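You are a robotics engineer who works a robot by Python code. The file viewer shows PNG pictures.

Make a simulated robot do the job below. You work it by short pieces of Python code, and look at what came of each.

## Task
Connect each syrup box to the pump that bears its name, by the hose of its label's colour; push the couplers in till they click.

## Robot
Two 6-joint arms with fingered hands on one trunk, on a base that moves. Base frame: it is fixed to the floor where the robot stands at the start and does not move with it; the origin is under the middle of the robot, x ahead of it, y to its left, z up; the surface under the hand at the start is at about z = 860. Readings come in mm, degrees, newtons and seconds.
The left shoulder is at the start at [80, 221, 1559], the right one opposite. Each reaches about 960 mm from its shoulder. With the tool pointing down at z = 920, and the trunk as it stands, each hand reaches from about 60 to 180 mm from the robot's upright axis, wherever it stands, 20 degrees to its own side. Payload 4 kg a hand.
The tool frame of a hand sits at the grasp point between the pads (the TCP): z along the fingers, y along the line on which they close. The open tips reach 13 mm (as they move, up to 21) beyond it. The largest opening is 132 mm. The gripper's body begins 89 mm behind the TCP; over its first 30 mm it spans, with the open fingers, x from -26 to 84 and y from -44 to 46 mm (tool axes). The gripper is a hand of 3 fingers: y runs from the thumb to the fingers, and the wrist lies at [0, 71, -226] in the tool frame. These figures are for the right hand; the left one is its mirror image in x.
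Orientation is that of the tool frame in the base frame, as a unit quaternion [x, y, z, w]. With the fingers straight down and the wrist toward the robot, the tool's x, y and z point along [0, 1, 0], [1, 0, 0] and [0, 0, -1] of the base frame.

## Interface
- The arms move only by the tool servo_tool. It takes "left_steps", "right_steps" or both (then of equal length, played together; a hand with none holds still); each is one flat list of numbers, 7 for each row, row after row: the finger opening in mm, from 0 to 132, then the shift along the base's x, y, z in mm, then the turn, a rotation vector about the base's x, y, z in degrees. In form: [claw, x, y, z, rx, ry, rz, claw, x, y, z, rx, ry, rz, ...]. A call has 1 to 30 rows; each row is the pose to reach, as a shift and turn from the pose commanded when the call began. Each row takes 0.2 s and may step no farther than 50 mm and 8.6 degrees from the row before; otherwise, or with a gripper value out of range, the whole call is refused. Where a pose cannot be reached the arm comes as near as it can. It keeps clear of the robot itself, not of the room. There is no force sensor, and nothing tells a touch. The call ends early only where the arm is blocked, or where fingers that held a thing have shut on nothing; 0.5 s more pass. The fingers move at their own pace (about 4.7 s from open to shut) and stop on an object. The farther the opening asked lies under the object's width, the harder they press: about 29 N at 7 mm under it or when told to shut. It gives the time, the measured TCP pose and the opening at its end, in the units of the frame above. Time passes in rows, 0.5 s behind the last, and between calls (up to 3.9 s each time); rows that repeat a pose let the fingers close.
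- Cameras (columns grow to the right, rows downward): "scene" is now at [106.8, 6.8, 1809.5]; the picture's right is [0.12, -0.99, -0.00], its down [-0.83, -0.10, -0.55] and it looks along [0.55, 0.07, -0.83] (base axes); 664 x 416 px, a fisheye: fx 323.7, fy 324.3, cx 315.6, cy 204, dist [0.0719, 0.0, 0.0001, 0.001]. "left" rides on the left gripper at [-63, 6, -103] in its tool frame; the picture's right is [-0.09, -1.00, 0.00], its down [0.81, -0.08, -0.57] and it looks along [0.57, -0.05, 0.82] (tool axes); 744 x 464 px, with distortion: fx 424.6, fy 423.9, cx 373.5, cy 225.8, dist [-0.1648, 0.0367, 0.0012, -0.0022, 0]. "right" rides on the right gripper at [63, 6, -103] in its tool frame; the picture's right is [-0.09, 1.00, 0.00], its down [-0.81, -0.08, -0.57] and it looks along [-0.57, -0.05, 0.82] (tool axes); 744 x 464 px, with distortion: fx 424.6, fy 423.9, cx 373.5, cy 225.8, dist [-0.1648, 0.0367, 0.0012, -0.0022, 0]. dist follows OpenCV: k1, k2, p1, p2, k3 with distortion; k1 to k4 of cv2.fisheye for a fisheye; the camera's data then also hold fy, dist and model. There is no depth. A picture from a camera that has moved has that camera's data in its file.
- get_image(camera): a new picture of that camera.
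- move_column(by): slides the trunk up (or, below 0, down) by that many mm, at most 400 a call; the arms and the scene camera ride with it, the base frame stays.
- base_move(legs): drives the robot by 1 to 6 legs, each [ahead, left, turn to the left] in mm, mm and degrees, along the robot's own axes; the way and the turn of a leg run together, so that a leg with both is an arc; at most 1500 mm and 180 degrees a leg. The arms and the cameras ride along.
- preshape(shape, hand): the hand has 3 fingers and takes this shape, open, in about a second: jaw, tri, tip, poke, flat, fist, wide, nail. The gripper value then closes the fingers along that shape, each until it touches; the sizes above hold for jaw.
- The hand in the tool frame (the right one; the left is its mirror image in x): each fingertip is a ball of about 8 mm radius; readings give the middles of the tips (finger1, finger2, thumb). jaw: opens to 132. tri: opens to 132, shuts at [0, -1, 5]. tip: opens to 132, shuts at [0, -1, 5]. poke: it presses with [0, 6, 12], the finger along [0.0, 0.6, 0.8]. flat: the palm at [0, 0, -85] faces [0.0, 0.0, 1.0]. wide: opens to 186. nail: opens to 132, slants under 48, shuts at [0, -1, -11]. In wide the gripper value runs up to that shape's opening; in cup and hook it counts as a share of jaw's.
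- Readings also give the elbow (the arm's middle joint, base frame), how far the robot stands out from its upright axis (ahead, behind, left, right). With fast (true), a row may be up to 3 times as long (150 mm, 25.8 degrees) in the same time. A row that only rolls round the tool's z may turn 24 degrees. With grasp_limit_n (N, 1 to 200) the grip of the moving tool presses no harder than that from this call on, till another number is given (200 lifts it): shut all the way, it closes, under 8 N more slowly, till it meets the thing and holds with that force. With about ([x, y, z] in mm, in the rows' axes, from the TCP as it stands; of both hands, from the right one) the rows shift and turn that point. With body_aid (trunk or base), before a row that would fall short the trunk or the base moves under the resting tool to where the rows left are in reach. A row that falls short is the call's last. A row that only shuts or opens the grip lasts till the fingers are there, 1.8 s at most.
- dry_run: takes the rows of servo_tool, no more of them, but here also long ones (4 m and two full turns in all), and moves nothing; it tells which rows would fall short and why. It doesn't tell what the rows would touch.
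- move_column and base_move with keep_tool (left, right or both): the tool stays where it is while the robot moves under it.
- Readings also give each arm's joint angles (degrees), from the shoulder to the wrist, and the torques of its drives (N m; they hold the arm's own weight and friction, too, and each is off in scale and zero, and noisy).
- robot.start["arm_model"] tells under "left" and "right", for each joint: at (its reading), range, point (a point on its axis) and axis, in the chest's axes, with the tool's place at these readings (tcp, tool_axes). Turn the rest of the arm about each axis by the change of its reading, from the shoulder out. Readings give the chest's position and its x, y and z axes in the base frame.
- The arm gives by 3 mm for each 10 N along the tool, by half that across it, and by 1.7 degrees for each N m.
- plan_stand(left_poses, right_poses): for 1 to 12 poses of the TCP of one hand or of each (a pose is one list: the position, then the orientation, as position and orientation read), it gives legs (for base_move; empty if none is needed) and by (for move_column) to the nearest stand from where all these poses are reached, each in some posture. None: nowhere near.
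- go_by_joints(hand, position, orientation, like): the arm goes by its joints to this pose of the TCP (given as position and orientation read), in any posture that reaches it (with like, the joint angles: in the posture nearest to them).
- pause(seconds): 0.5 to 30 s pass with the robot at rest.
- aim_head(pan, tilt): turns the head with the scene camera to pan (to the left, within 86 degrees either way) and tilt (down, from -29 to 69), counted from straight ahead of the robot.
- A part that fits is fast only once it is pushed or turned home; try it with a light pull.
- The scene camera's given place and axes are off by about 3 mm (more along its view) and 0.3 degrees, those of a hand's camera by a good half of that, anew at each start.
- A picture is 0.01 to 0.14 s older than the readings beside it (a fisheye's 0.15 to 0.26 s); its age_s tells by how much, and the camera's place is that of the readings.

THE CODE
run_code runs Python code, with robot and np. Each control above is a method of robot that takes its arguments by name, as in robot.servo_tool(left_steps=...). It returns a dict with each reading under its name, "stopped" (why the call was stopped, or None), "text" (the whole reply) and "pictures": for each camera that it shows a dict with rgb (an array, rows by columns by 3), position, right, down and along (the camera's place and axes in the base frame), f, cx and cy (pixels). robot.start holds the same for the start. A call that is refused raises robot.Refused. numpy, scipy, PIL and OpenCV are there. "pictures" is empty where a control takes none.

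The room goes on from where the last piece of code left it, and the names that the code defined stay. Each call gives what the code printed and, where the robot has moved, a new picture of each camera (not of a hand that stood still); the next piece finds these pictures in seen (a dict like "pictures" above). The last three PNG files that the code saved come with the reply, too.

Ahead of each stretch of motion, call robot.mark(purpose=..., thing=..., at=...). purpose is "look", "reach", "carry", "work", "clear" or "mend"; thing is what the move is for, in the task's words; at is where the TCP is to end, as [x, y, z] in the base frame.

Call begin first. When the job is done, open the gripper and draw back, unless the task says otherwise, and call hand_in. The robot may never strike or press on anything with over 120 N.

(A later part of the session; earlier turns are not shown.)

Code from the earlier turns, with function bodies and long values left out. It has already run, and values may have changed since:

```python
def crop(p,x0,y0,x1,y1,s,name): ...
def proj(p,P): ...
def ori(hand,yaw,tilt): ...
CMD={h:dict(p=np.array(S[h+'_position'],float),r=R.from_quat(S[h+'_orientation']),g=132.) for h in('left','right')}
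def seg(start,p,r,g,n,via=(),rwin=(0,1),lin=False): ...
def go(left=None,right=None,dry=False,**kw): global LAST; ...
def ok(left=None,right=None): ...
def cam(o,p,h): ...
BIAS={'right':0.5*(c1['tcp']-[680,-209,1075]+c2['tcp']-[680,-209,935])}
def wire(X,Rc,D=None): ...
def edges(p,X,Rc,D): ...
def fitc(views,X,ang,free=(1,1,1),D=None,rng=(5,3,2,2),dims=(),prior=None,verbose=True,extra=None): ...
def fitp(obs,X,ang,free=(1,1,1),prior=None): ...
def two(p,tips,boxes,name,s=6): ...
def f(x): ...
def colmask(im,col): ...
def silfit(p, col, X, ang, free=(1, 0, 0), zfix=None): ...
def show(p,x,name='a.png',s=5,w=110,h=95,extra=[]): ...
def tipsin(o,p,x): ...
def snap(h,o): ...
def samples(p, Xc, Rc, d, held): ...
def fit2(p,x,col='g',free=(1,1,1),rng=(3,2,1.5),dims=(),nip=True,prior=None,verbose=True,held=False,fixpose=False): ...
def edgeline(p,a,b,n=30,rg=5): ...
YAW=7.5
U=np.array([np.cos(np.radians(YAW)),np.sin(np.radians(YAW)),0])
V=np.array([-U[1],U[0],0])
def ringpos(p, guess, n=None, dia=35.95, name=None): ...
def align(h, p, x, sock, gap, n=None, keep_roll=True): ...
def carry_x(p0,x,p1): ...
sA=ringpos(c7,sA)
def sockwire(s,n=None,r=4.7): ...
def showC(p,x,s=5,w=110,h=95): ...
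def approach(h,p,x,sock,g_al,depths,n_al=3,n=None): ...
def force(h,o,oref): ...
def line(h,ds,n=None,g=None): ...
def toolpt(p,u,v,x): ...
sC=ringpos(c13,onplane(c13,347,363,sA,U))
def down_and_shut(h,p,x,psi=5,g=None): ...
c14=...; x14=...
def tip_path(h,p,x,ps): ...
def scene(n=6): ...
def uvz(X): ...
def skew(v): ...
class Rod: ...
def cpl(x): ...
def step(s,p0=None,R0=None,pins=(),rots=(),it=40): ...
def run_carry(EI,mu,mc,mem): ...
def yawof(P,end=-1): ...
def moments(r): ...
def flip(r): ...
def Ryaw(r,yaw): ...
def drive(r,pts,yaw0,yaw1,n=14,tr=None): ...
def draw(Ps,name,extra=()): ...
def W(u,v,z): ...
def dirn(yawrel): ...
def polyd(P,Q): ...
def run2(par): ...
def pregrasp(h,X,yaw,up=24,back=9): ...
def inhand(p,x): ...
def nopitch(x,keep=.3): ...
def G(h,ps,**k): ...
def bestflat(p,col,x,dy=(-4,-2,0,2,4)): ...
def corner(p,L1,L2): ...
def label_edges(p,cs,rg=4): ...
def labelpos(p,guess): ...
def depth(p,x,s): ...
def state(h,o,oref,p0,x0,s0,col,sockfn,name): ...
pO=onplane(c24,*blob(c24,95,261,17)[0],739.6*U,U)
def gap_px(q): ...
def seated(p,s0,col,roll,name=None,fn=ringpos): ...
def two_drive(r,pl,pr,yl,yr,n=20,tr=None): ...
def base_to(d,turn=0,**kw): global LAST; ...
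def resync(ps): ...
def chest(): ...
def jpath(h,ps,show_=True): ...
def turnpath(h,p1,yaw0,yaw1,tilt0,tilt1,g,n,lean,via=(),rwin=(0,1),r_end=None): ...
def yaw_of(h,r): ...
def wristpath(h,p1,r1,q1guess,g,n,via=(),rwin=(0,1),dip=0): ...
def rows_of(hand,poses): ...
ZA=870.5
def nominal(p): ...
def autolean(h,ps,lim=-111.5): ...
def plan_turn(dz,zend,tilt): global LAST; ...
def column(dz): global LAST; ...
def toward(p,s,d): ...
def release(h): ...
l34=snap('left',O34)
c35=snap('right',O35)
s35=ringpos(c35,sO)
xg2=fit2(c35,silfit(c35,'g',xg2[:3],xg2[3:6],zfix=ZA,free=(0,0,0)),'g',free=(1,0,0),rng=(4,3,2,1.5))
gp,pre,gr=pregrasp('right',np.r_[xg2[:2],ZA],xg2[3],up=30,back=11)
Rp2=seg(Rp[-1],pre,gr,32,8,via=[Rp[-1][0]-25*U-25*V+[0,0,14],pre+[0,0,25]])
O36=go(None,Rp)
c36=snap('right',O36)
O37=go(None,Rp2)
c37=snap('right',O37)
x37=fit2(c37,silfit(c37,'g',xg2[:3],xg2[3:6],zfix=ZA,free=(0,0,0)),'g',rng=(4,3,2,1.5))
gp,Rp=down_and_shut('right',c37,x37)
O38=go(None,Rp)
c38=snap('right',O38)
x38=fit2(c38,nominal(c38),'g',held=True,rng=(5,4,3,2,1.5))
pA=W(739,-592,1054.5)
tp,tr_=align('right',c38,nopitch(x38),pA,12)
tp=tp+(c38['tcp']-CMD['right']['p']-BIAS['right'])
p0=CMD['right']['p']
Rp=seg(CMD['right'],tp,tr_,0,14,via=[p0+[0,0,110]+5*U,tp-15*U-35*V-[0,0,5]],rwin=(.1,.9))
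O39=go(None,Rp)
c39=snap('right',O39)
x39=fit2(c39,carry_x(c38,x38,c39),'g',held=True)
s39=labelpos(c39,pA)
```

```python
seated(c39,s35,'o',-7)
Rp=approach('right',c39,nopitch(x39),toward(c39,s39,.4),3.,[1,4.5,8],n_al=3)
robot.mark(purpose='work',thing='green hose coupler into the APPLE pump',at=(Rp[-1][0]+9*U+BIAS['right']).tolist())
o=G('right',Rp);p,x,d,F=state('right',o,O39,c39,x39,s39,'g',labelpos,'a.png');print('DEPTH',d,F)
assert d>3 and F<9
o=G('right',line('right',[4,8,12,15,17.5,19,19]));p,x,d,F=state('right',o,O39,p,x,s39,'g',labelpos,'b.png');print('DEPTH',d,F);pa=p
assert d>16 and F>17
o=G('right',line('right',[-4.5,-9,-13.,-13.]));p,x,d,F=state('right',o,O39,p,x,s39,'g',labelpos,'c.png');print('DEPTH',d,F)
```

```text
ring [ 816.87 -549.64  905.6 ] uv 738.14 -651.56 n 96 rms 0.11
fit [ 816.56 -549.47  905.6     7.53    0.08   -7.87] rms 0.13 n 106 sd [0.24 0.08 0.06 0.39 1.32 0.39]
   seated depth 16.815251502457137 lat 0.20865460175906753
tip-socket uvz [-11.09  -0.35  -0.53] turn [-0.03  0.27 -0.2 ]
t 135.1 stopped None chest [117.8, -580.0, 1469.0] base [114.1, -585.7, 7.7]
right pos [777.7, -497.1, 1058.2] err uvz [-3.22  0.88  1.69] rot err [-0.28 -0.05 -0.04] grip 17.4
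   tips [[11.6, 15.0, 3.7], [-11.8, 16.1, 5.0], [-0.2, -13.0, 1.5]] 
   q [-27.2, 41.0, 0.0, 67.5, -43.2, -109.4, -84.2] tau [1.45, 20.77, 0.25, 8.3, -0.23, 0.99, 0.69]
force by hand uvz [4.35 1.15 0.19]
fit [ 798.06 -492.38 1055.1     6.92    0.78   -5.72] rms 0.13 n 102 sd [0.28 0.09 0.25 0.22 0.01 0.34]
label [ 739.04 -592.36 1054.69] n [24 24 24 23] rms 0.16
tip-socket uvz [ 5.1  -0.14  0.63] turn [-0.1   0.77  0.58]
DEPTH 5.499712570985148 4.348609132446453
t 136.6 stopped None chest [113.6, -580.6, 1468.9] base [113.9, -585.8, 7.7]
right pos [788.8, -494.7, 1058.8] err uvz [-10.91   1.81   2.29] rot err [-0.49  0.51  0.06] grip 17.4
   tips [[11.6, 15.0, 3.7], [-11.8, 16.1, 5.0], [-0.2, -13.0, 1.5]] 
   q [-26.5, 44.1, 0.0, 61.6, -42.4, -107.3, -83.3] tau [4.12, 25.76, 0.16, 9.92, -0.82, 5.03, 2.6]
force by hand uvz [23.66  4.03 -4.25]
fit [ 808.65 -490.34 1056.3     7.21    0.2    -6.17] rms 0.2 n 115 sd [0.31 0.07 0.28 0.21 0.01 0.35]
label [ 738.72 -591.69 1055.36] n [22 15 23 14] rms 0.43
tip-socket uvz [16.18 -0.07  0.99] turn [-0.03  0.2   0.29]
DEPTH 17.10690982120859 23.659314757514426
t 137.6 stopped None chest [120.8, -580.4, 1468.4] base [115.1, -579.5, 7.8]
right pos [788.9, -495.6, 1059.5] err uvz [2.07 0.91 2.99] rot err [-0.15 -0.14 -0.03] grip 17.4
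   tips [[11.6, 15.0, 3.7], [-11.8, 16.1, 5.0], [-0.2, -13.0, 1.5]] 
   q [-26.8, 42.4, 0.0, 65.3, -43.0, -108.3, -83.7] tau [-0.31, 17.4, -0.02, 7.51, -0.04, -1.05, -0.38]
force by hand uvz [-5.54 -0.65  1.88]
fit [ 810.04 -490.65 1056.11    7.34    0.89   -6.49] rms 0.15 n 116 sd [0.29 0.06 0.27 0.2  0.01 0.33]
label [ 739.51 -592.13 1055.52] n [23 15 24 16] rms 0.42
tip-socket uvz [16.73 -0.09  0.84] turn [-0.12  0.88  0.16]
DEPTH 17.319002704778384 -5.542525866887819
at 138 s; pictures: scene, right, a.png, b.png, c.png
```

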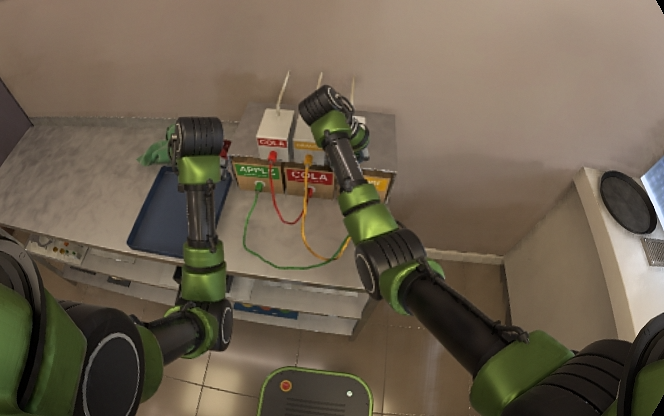

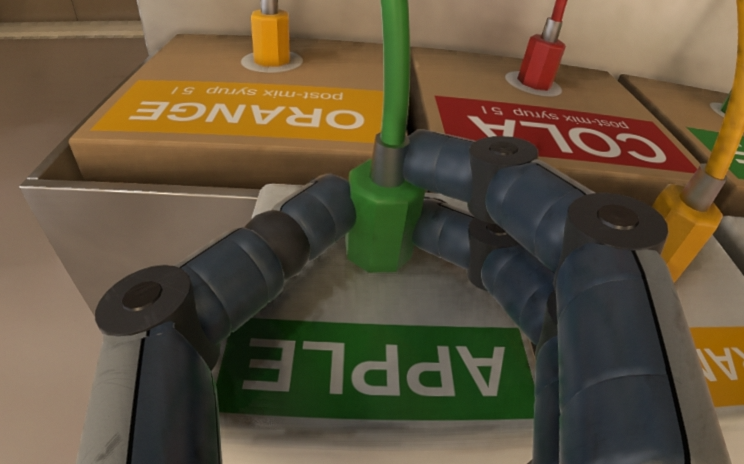

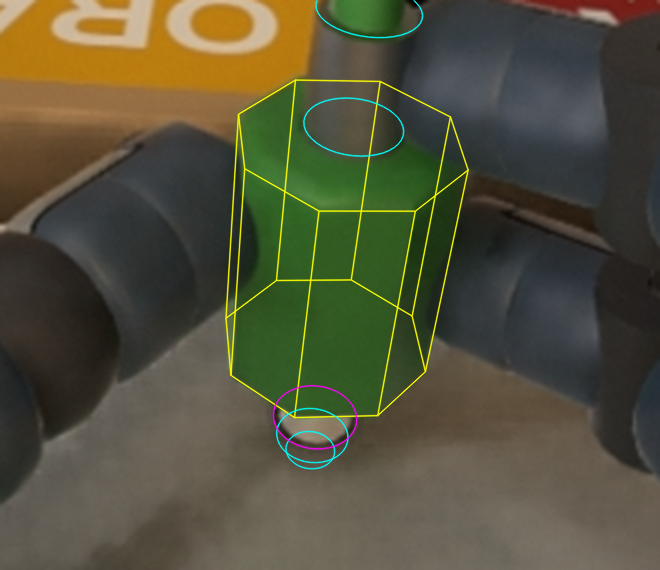

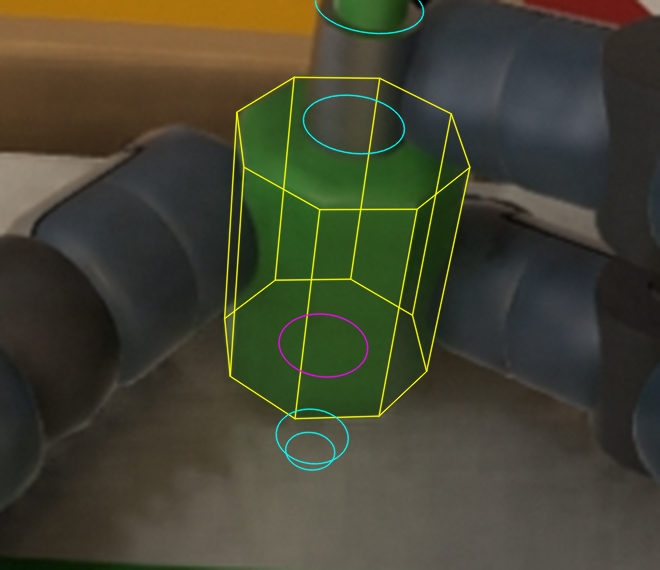

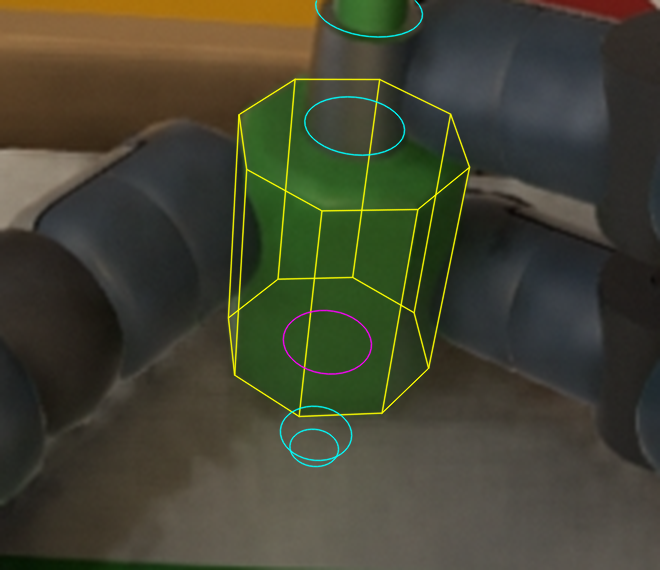

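```python
Rp=release('right')
Rp+=seg(Rp[-1],W(615,-700,1125),ori('right',YAW+28,20),80,11,via=[W(680,-610,1115)],rwin=(0,.8))
assert ok(None,Rp)
robot.mark(purpose='clear',thing='green hose coupler',at=Rp[-1][0].tolist())
O40=go(None,Rp);c40=snap('right',O40);l40=snap('left',O40)
for nm,p_,s0,col,roll,fn in[('APPLE pump',c40,s39,'g',-6,labelpos),('ORANGE pump',c40,pO,'o',4,labelpos),('ORANGE box',c40,s35,'o',-7,ringpos),('COLA box',c40,sC,'r',-8,ringpos),('COLA box',l40,sC,'r',-8,ringpos),('APPLE box',l40,sA,'g',-6,ringpos)]:
    print(nm,proj(p_,s0))
    try: seated(p_,s0,col,roll,None,fn)
    except Exception as e: print('not measurable',e)
s40=scene();crop(s40,215,95,400,290,6,'a.png')
```

```text
R (np.float64(19.572786577576082), np.float64(3.2912385473113823))
t 141.1 stopped None chest [117.2, -579.5, 1469.7] base [114.7, -579.6, 7.8]
right pos [700.5, -613.0, 1127.4] err uvz [-0.51  0.81  2.4 ] rot err [-0.06  0.15  0.09] grip 79.2
   tips [[11.5, 47.8, 5.2], [-12.0, 48.0, 5.2], [0.1, -49.2, 4.3]] 
   q [-19.3, 17.5, 0.0, 118.2, -38.3, -105.5, -112.0] tau [1.03, 12.07, -0.26, 7.07, -0.24, 0.35, 0.14]
APPLE pump [[444.45 260.2 ]]
label [ 740.32 -591.23 1054.51] n [24 11 24 24] rms 0.14
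fit [ 811.14 -489.46 1054.53    6.27    0.93   -4.24] rms 0.18 n 59 sd [0.25 0.21 0.06 0.85 0.76 1.  ]
   seated depth 17.171985514484252 lat 0.0978462662431802
ORANGE pump [[551.18 283.25]]
label [ 743.33 -488.04 1053.37] n [24 11 24 24] rms 0.49
fit [ 799.91 -386.89 1053.39    9.92    1.      6.08] rms 0.18 n 45 sd [0.6  0.34 0.06 2.89 2.25 0.9 ]
   seated depth 16.4152905345982 lat 0.07073993776091887
ORANGE box [[360.07  95.6 ]]
ring [ 816.73 -550.41  906.97] uv 737.9 -652.3 n 96 rms 0.13
fit [ 816.85 -550.3   906.97    6.33    4.25   -7.54] rms 0.15 n 77 sd [0.31 0.16 0.06 0.62 1.59 0.75]
   seated depth 17.231215577881805 lat 0.09630379656995988
COLA box [[510.3  148.07]]
ring [ 793.78 -396.78  911.92] uv 735.2 -496.99 n 53 rms 0.08
fit [ 794.63 -396.33  911.92    0.84    3.37   -5.4 ] rms 0.22 n 26 sd [0.74 0.37 0.06 3.96 3.15 1.55]
   seated depth 18.00515051433759 lat 0.3288210052741498
COLA box [[130.11  89.18]]
ring [ 796.13 -388.75  906.85] uv 738.57 -489.34 n 95 rms 0.13
fit [ 796.31 -388.38  906.85    8.46    2.73   -8.04] rms 0.17 n 72 sd [0.4  0.18 0.06 1.19 1.52 0.75]
   seated depth 17.32623991765628 lat 0.3394791747814105
APPLE box [[303.32  86.13]]
ring [ 776.4  -231.08  906.51] uv 739.59 -330.45 n 98 rms 0.31
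fit [ 777.23 -231.11  906.51    7.13    5.21   -7.69] rms 0.16 n 81 sd [0.31 0.13 0.06 0.55 1.35 0.65]
   seated depth 17.91899162394236 lat -0.13859500233380656
at 141 s; pictures: scene, right, a.png
```

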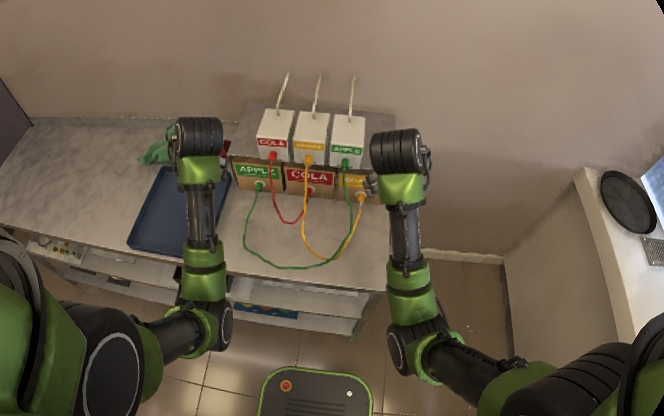

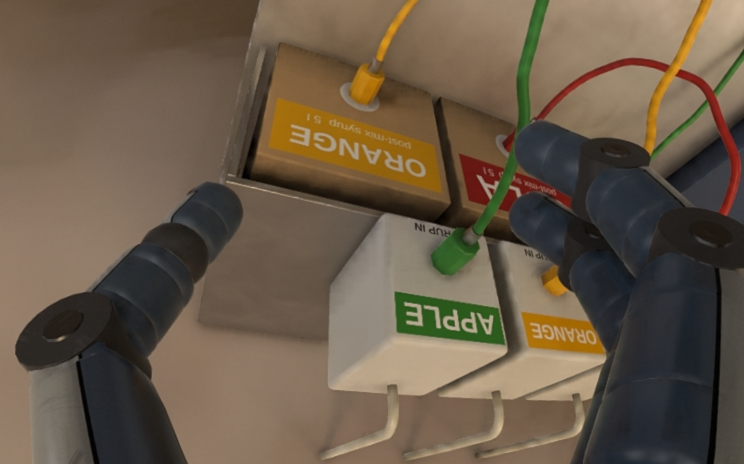

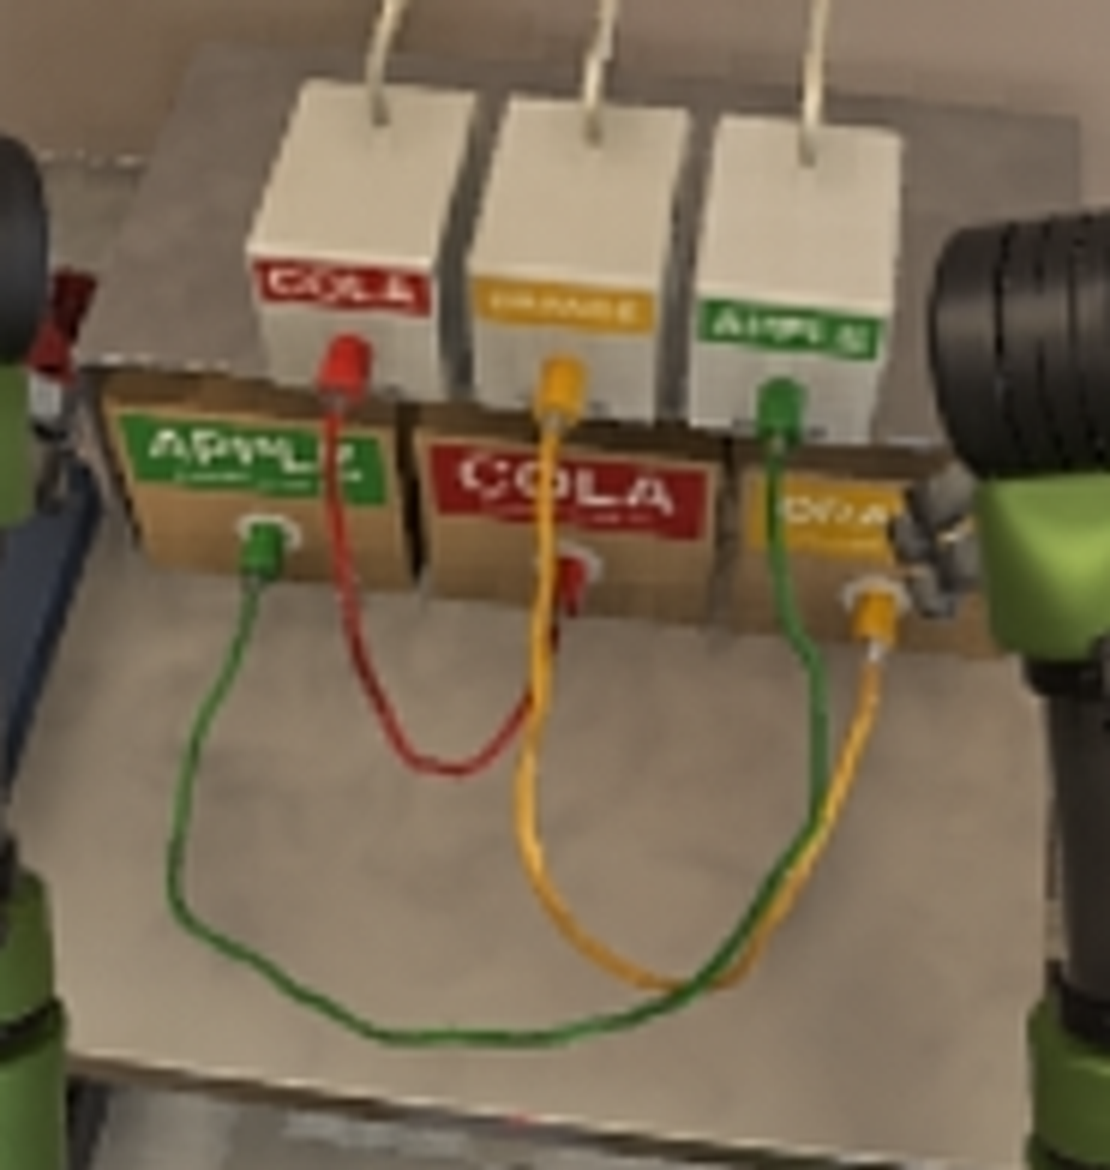

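```python
crop(c40,500,235,620,365,7,'a.png');crop(l40,0,160,110,310,6,'b.png');crop(l34,560,120,744,320,5,'c.png')
print(O40['left_grip_width'],O40['right_grip_width'],uvz(O40['left_position']),uvz(O40['right_position']))
```

```text
34.8 79.2 [ 605.53 -266.22 1123.2 ] [ 614.49 -699.19 1127.4 ]
at 141 s; pictures: a.png, b.png, c.png
```

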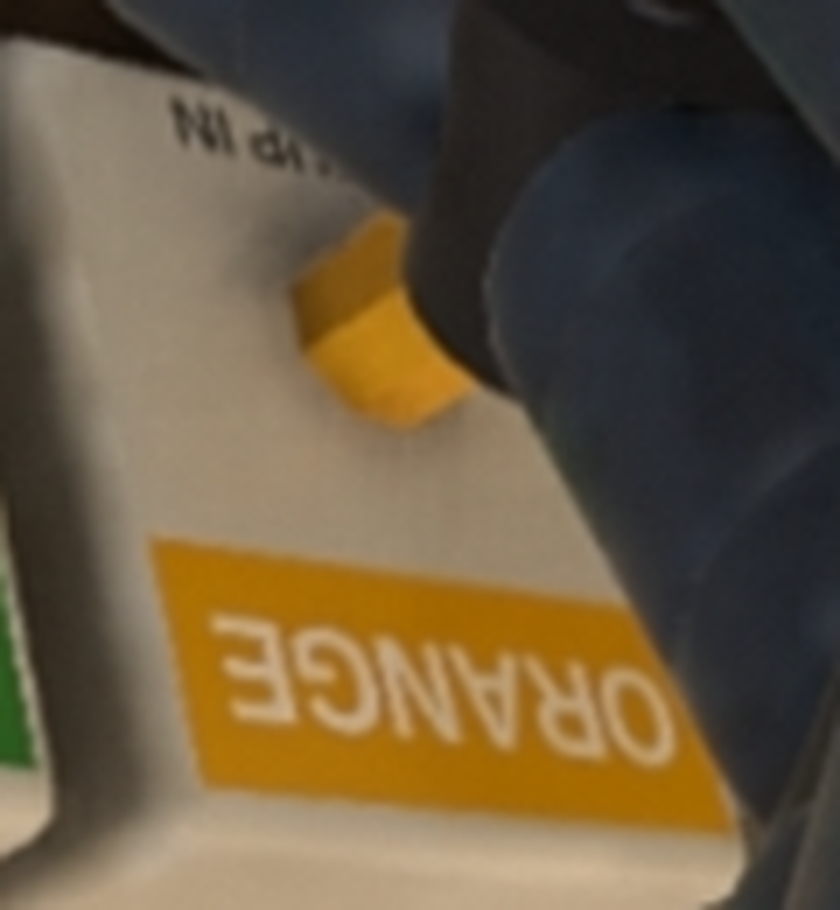

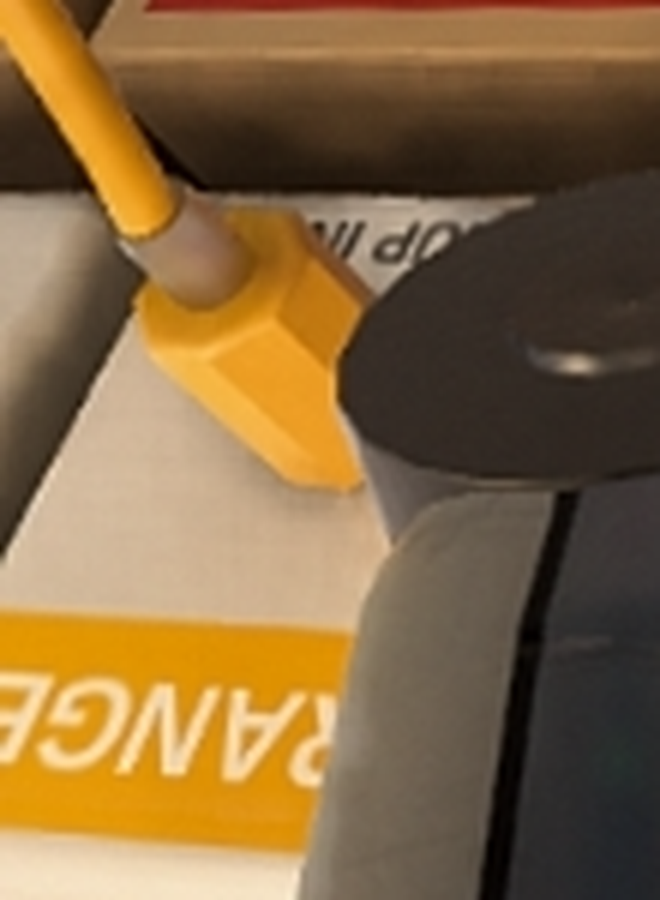

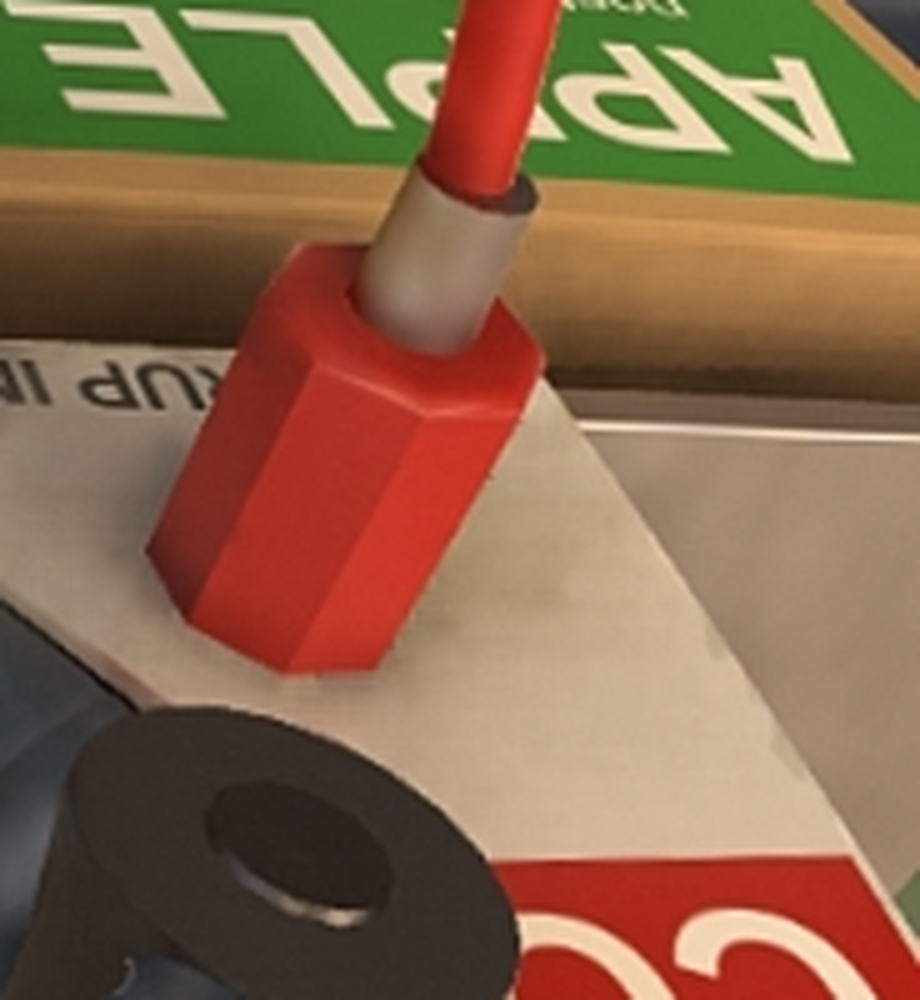

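Request:
hand_in()

```text
Handed in.
```

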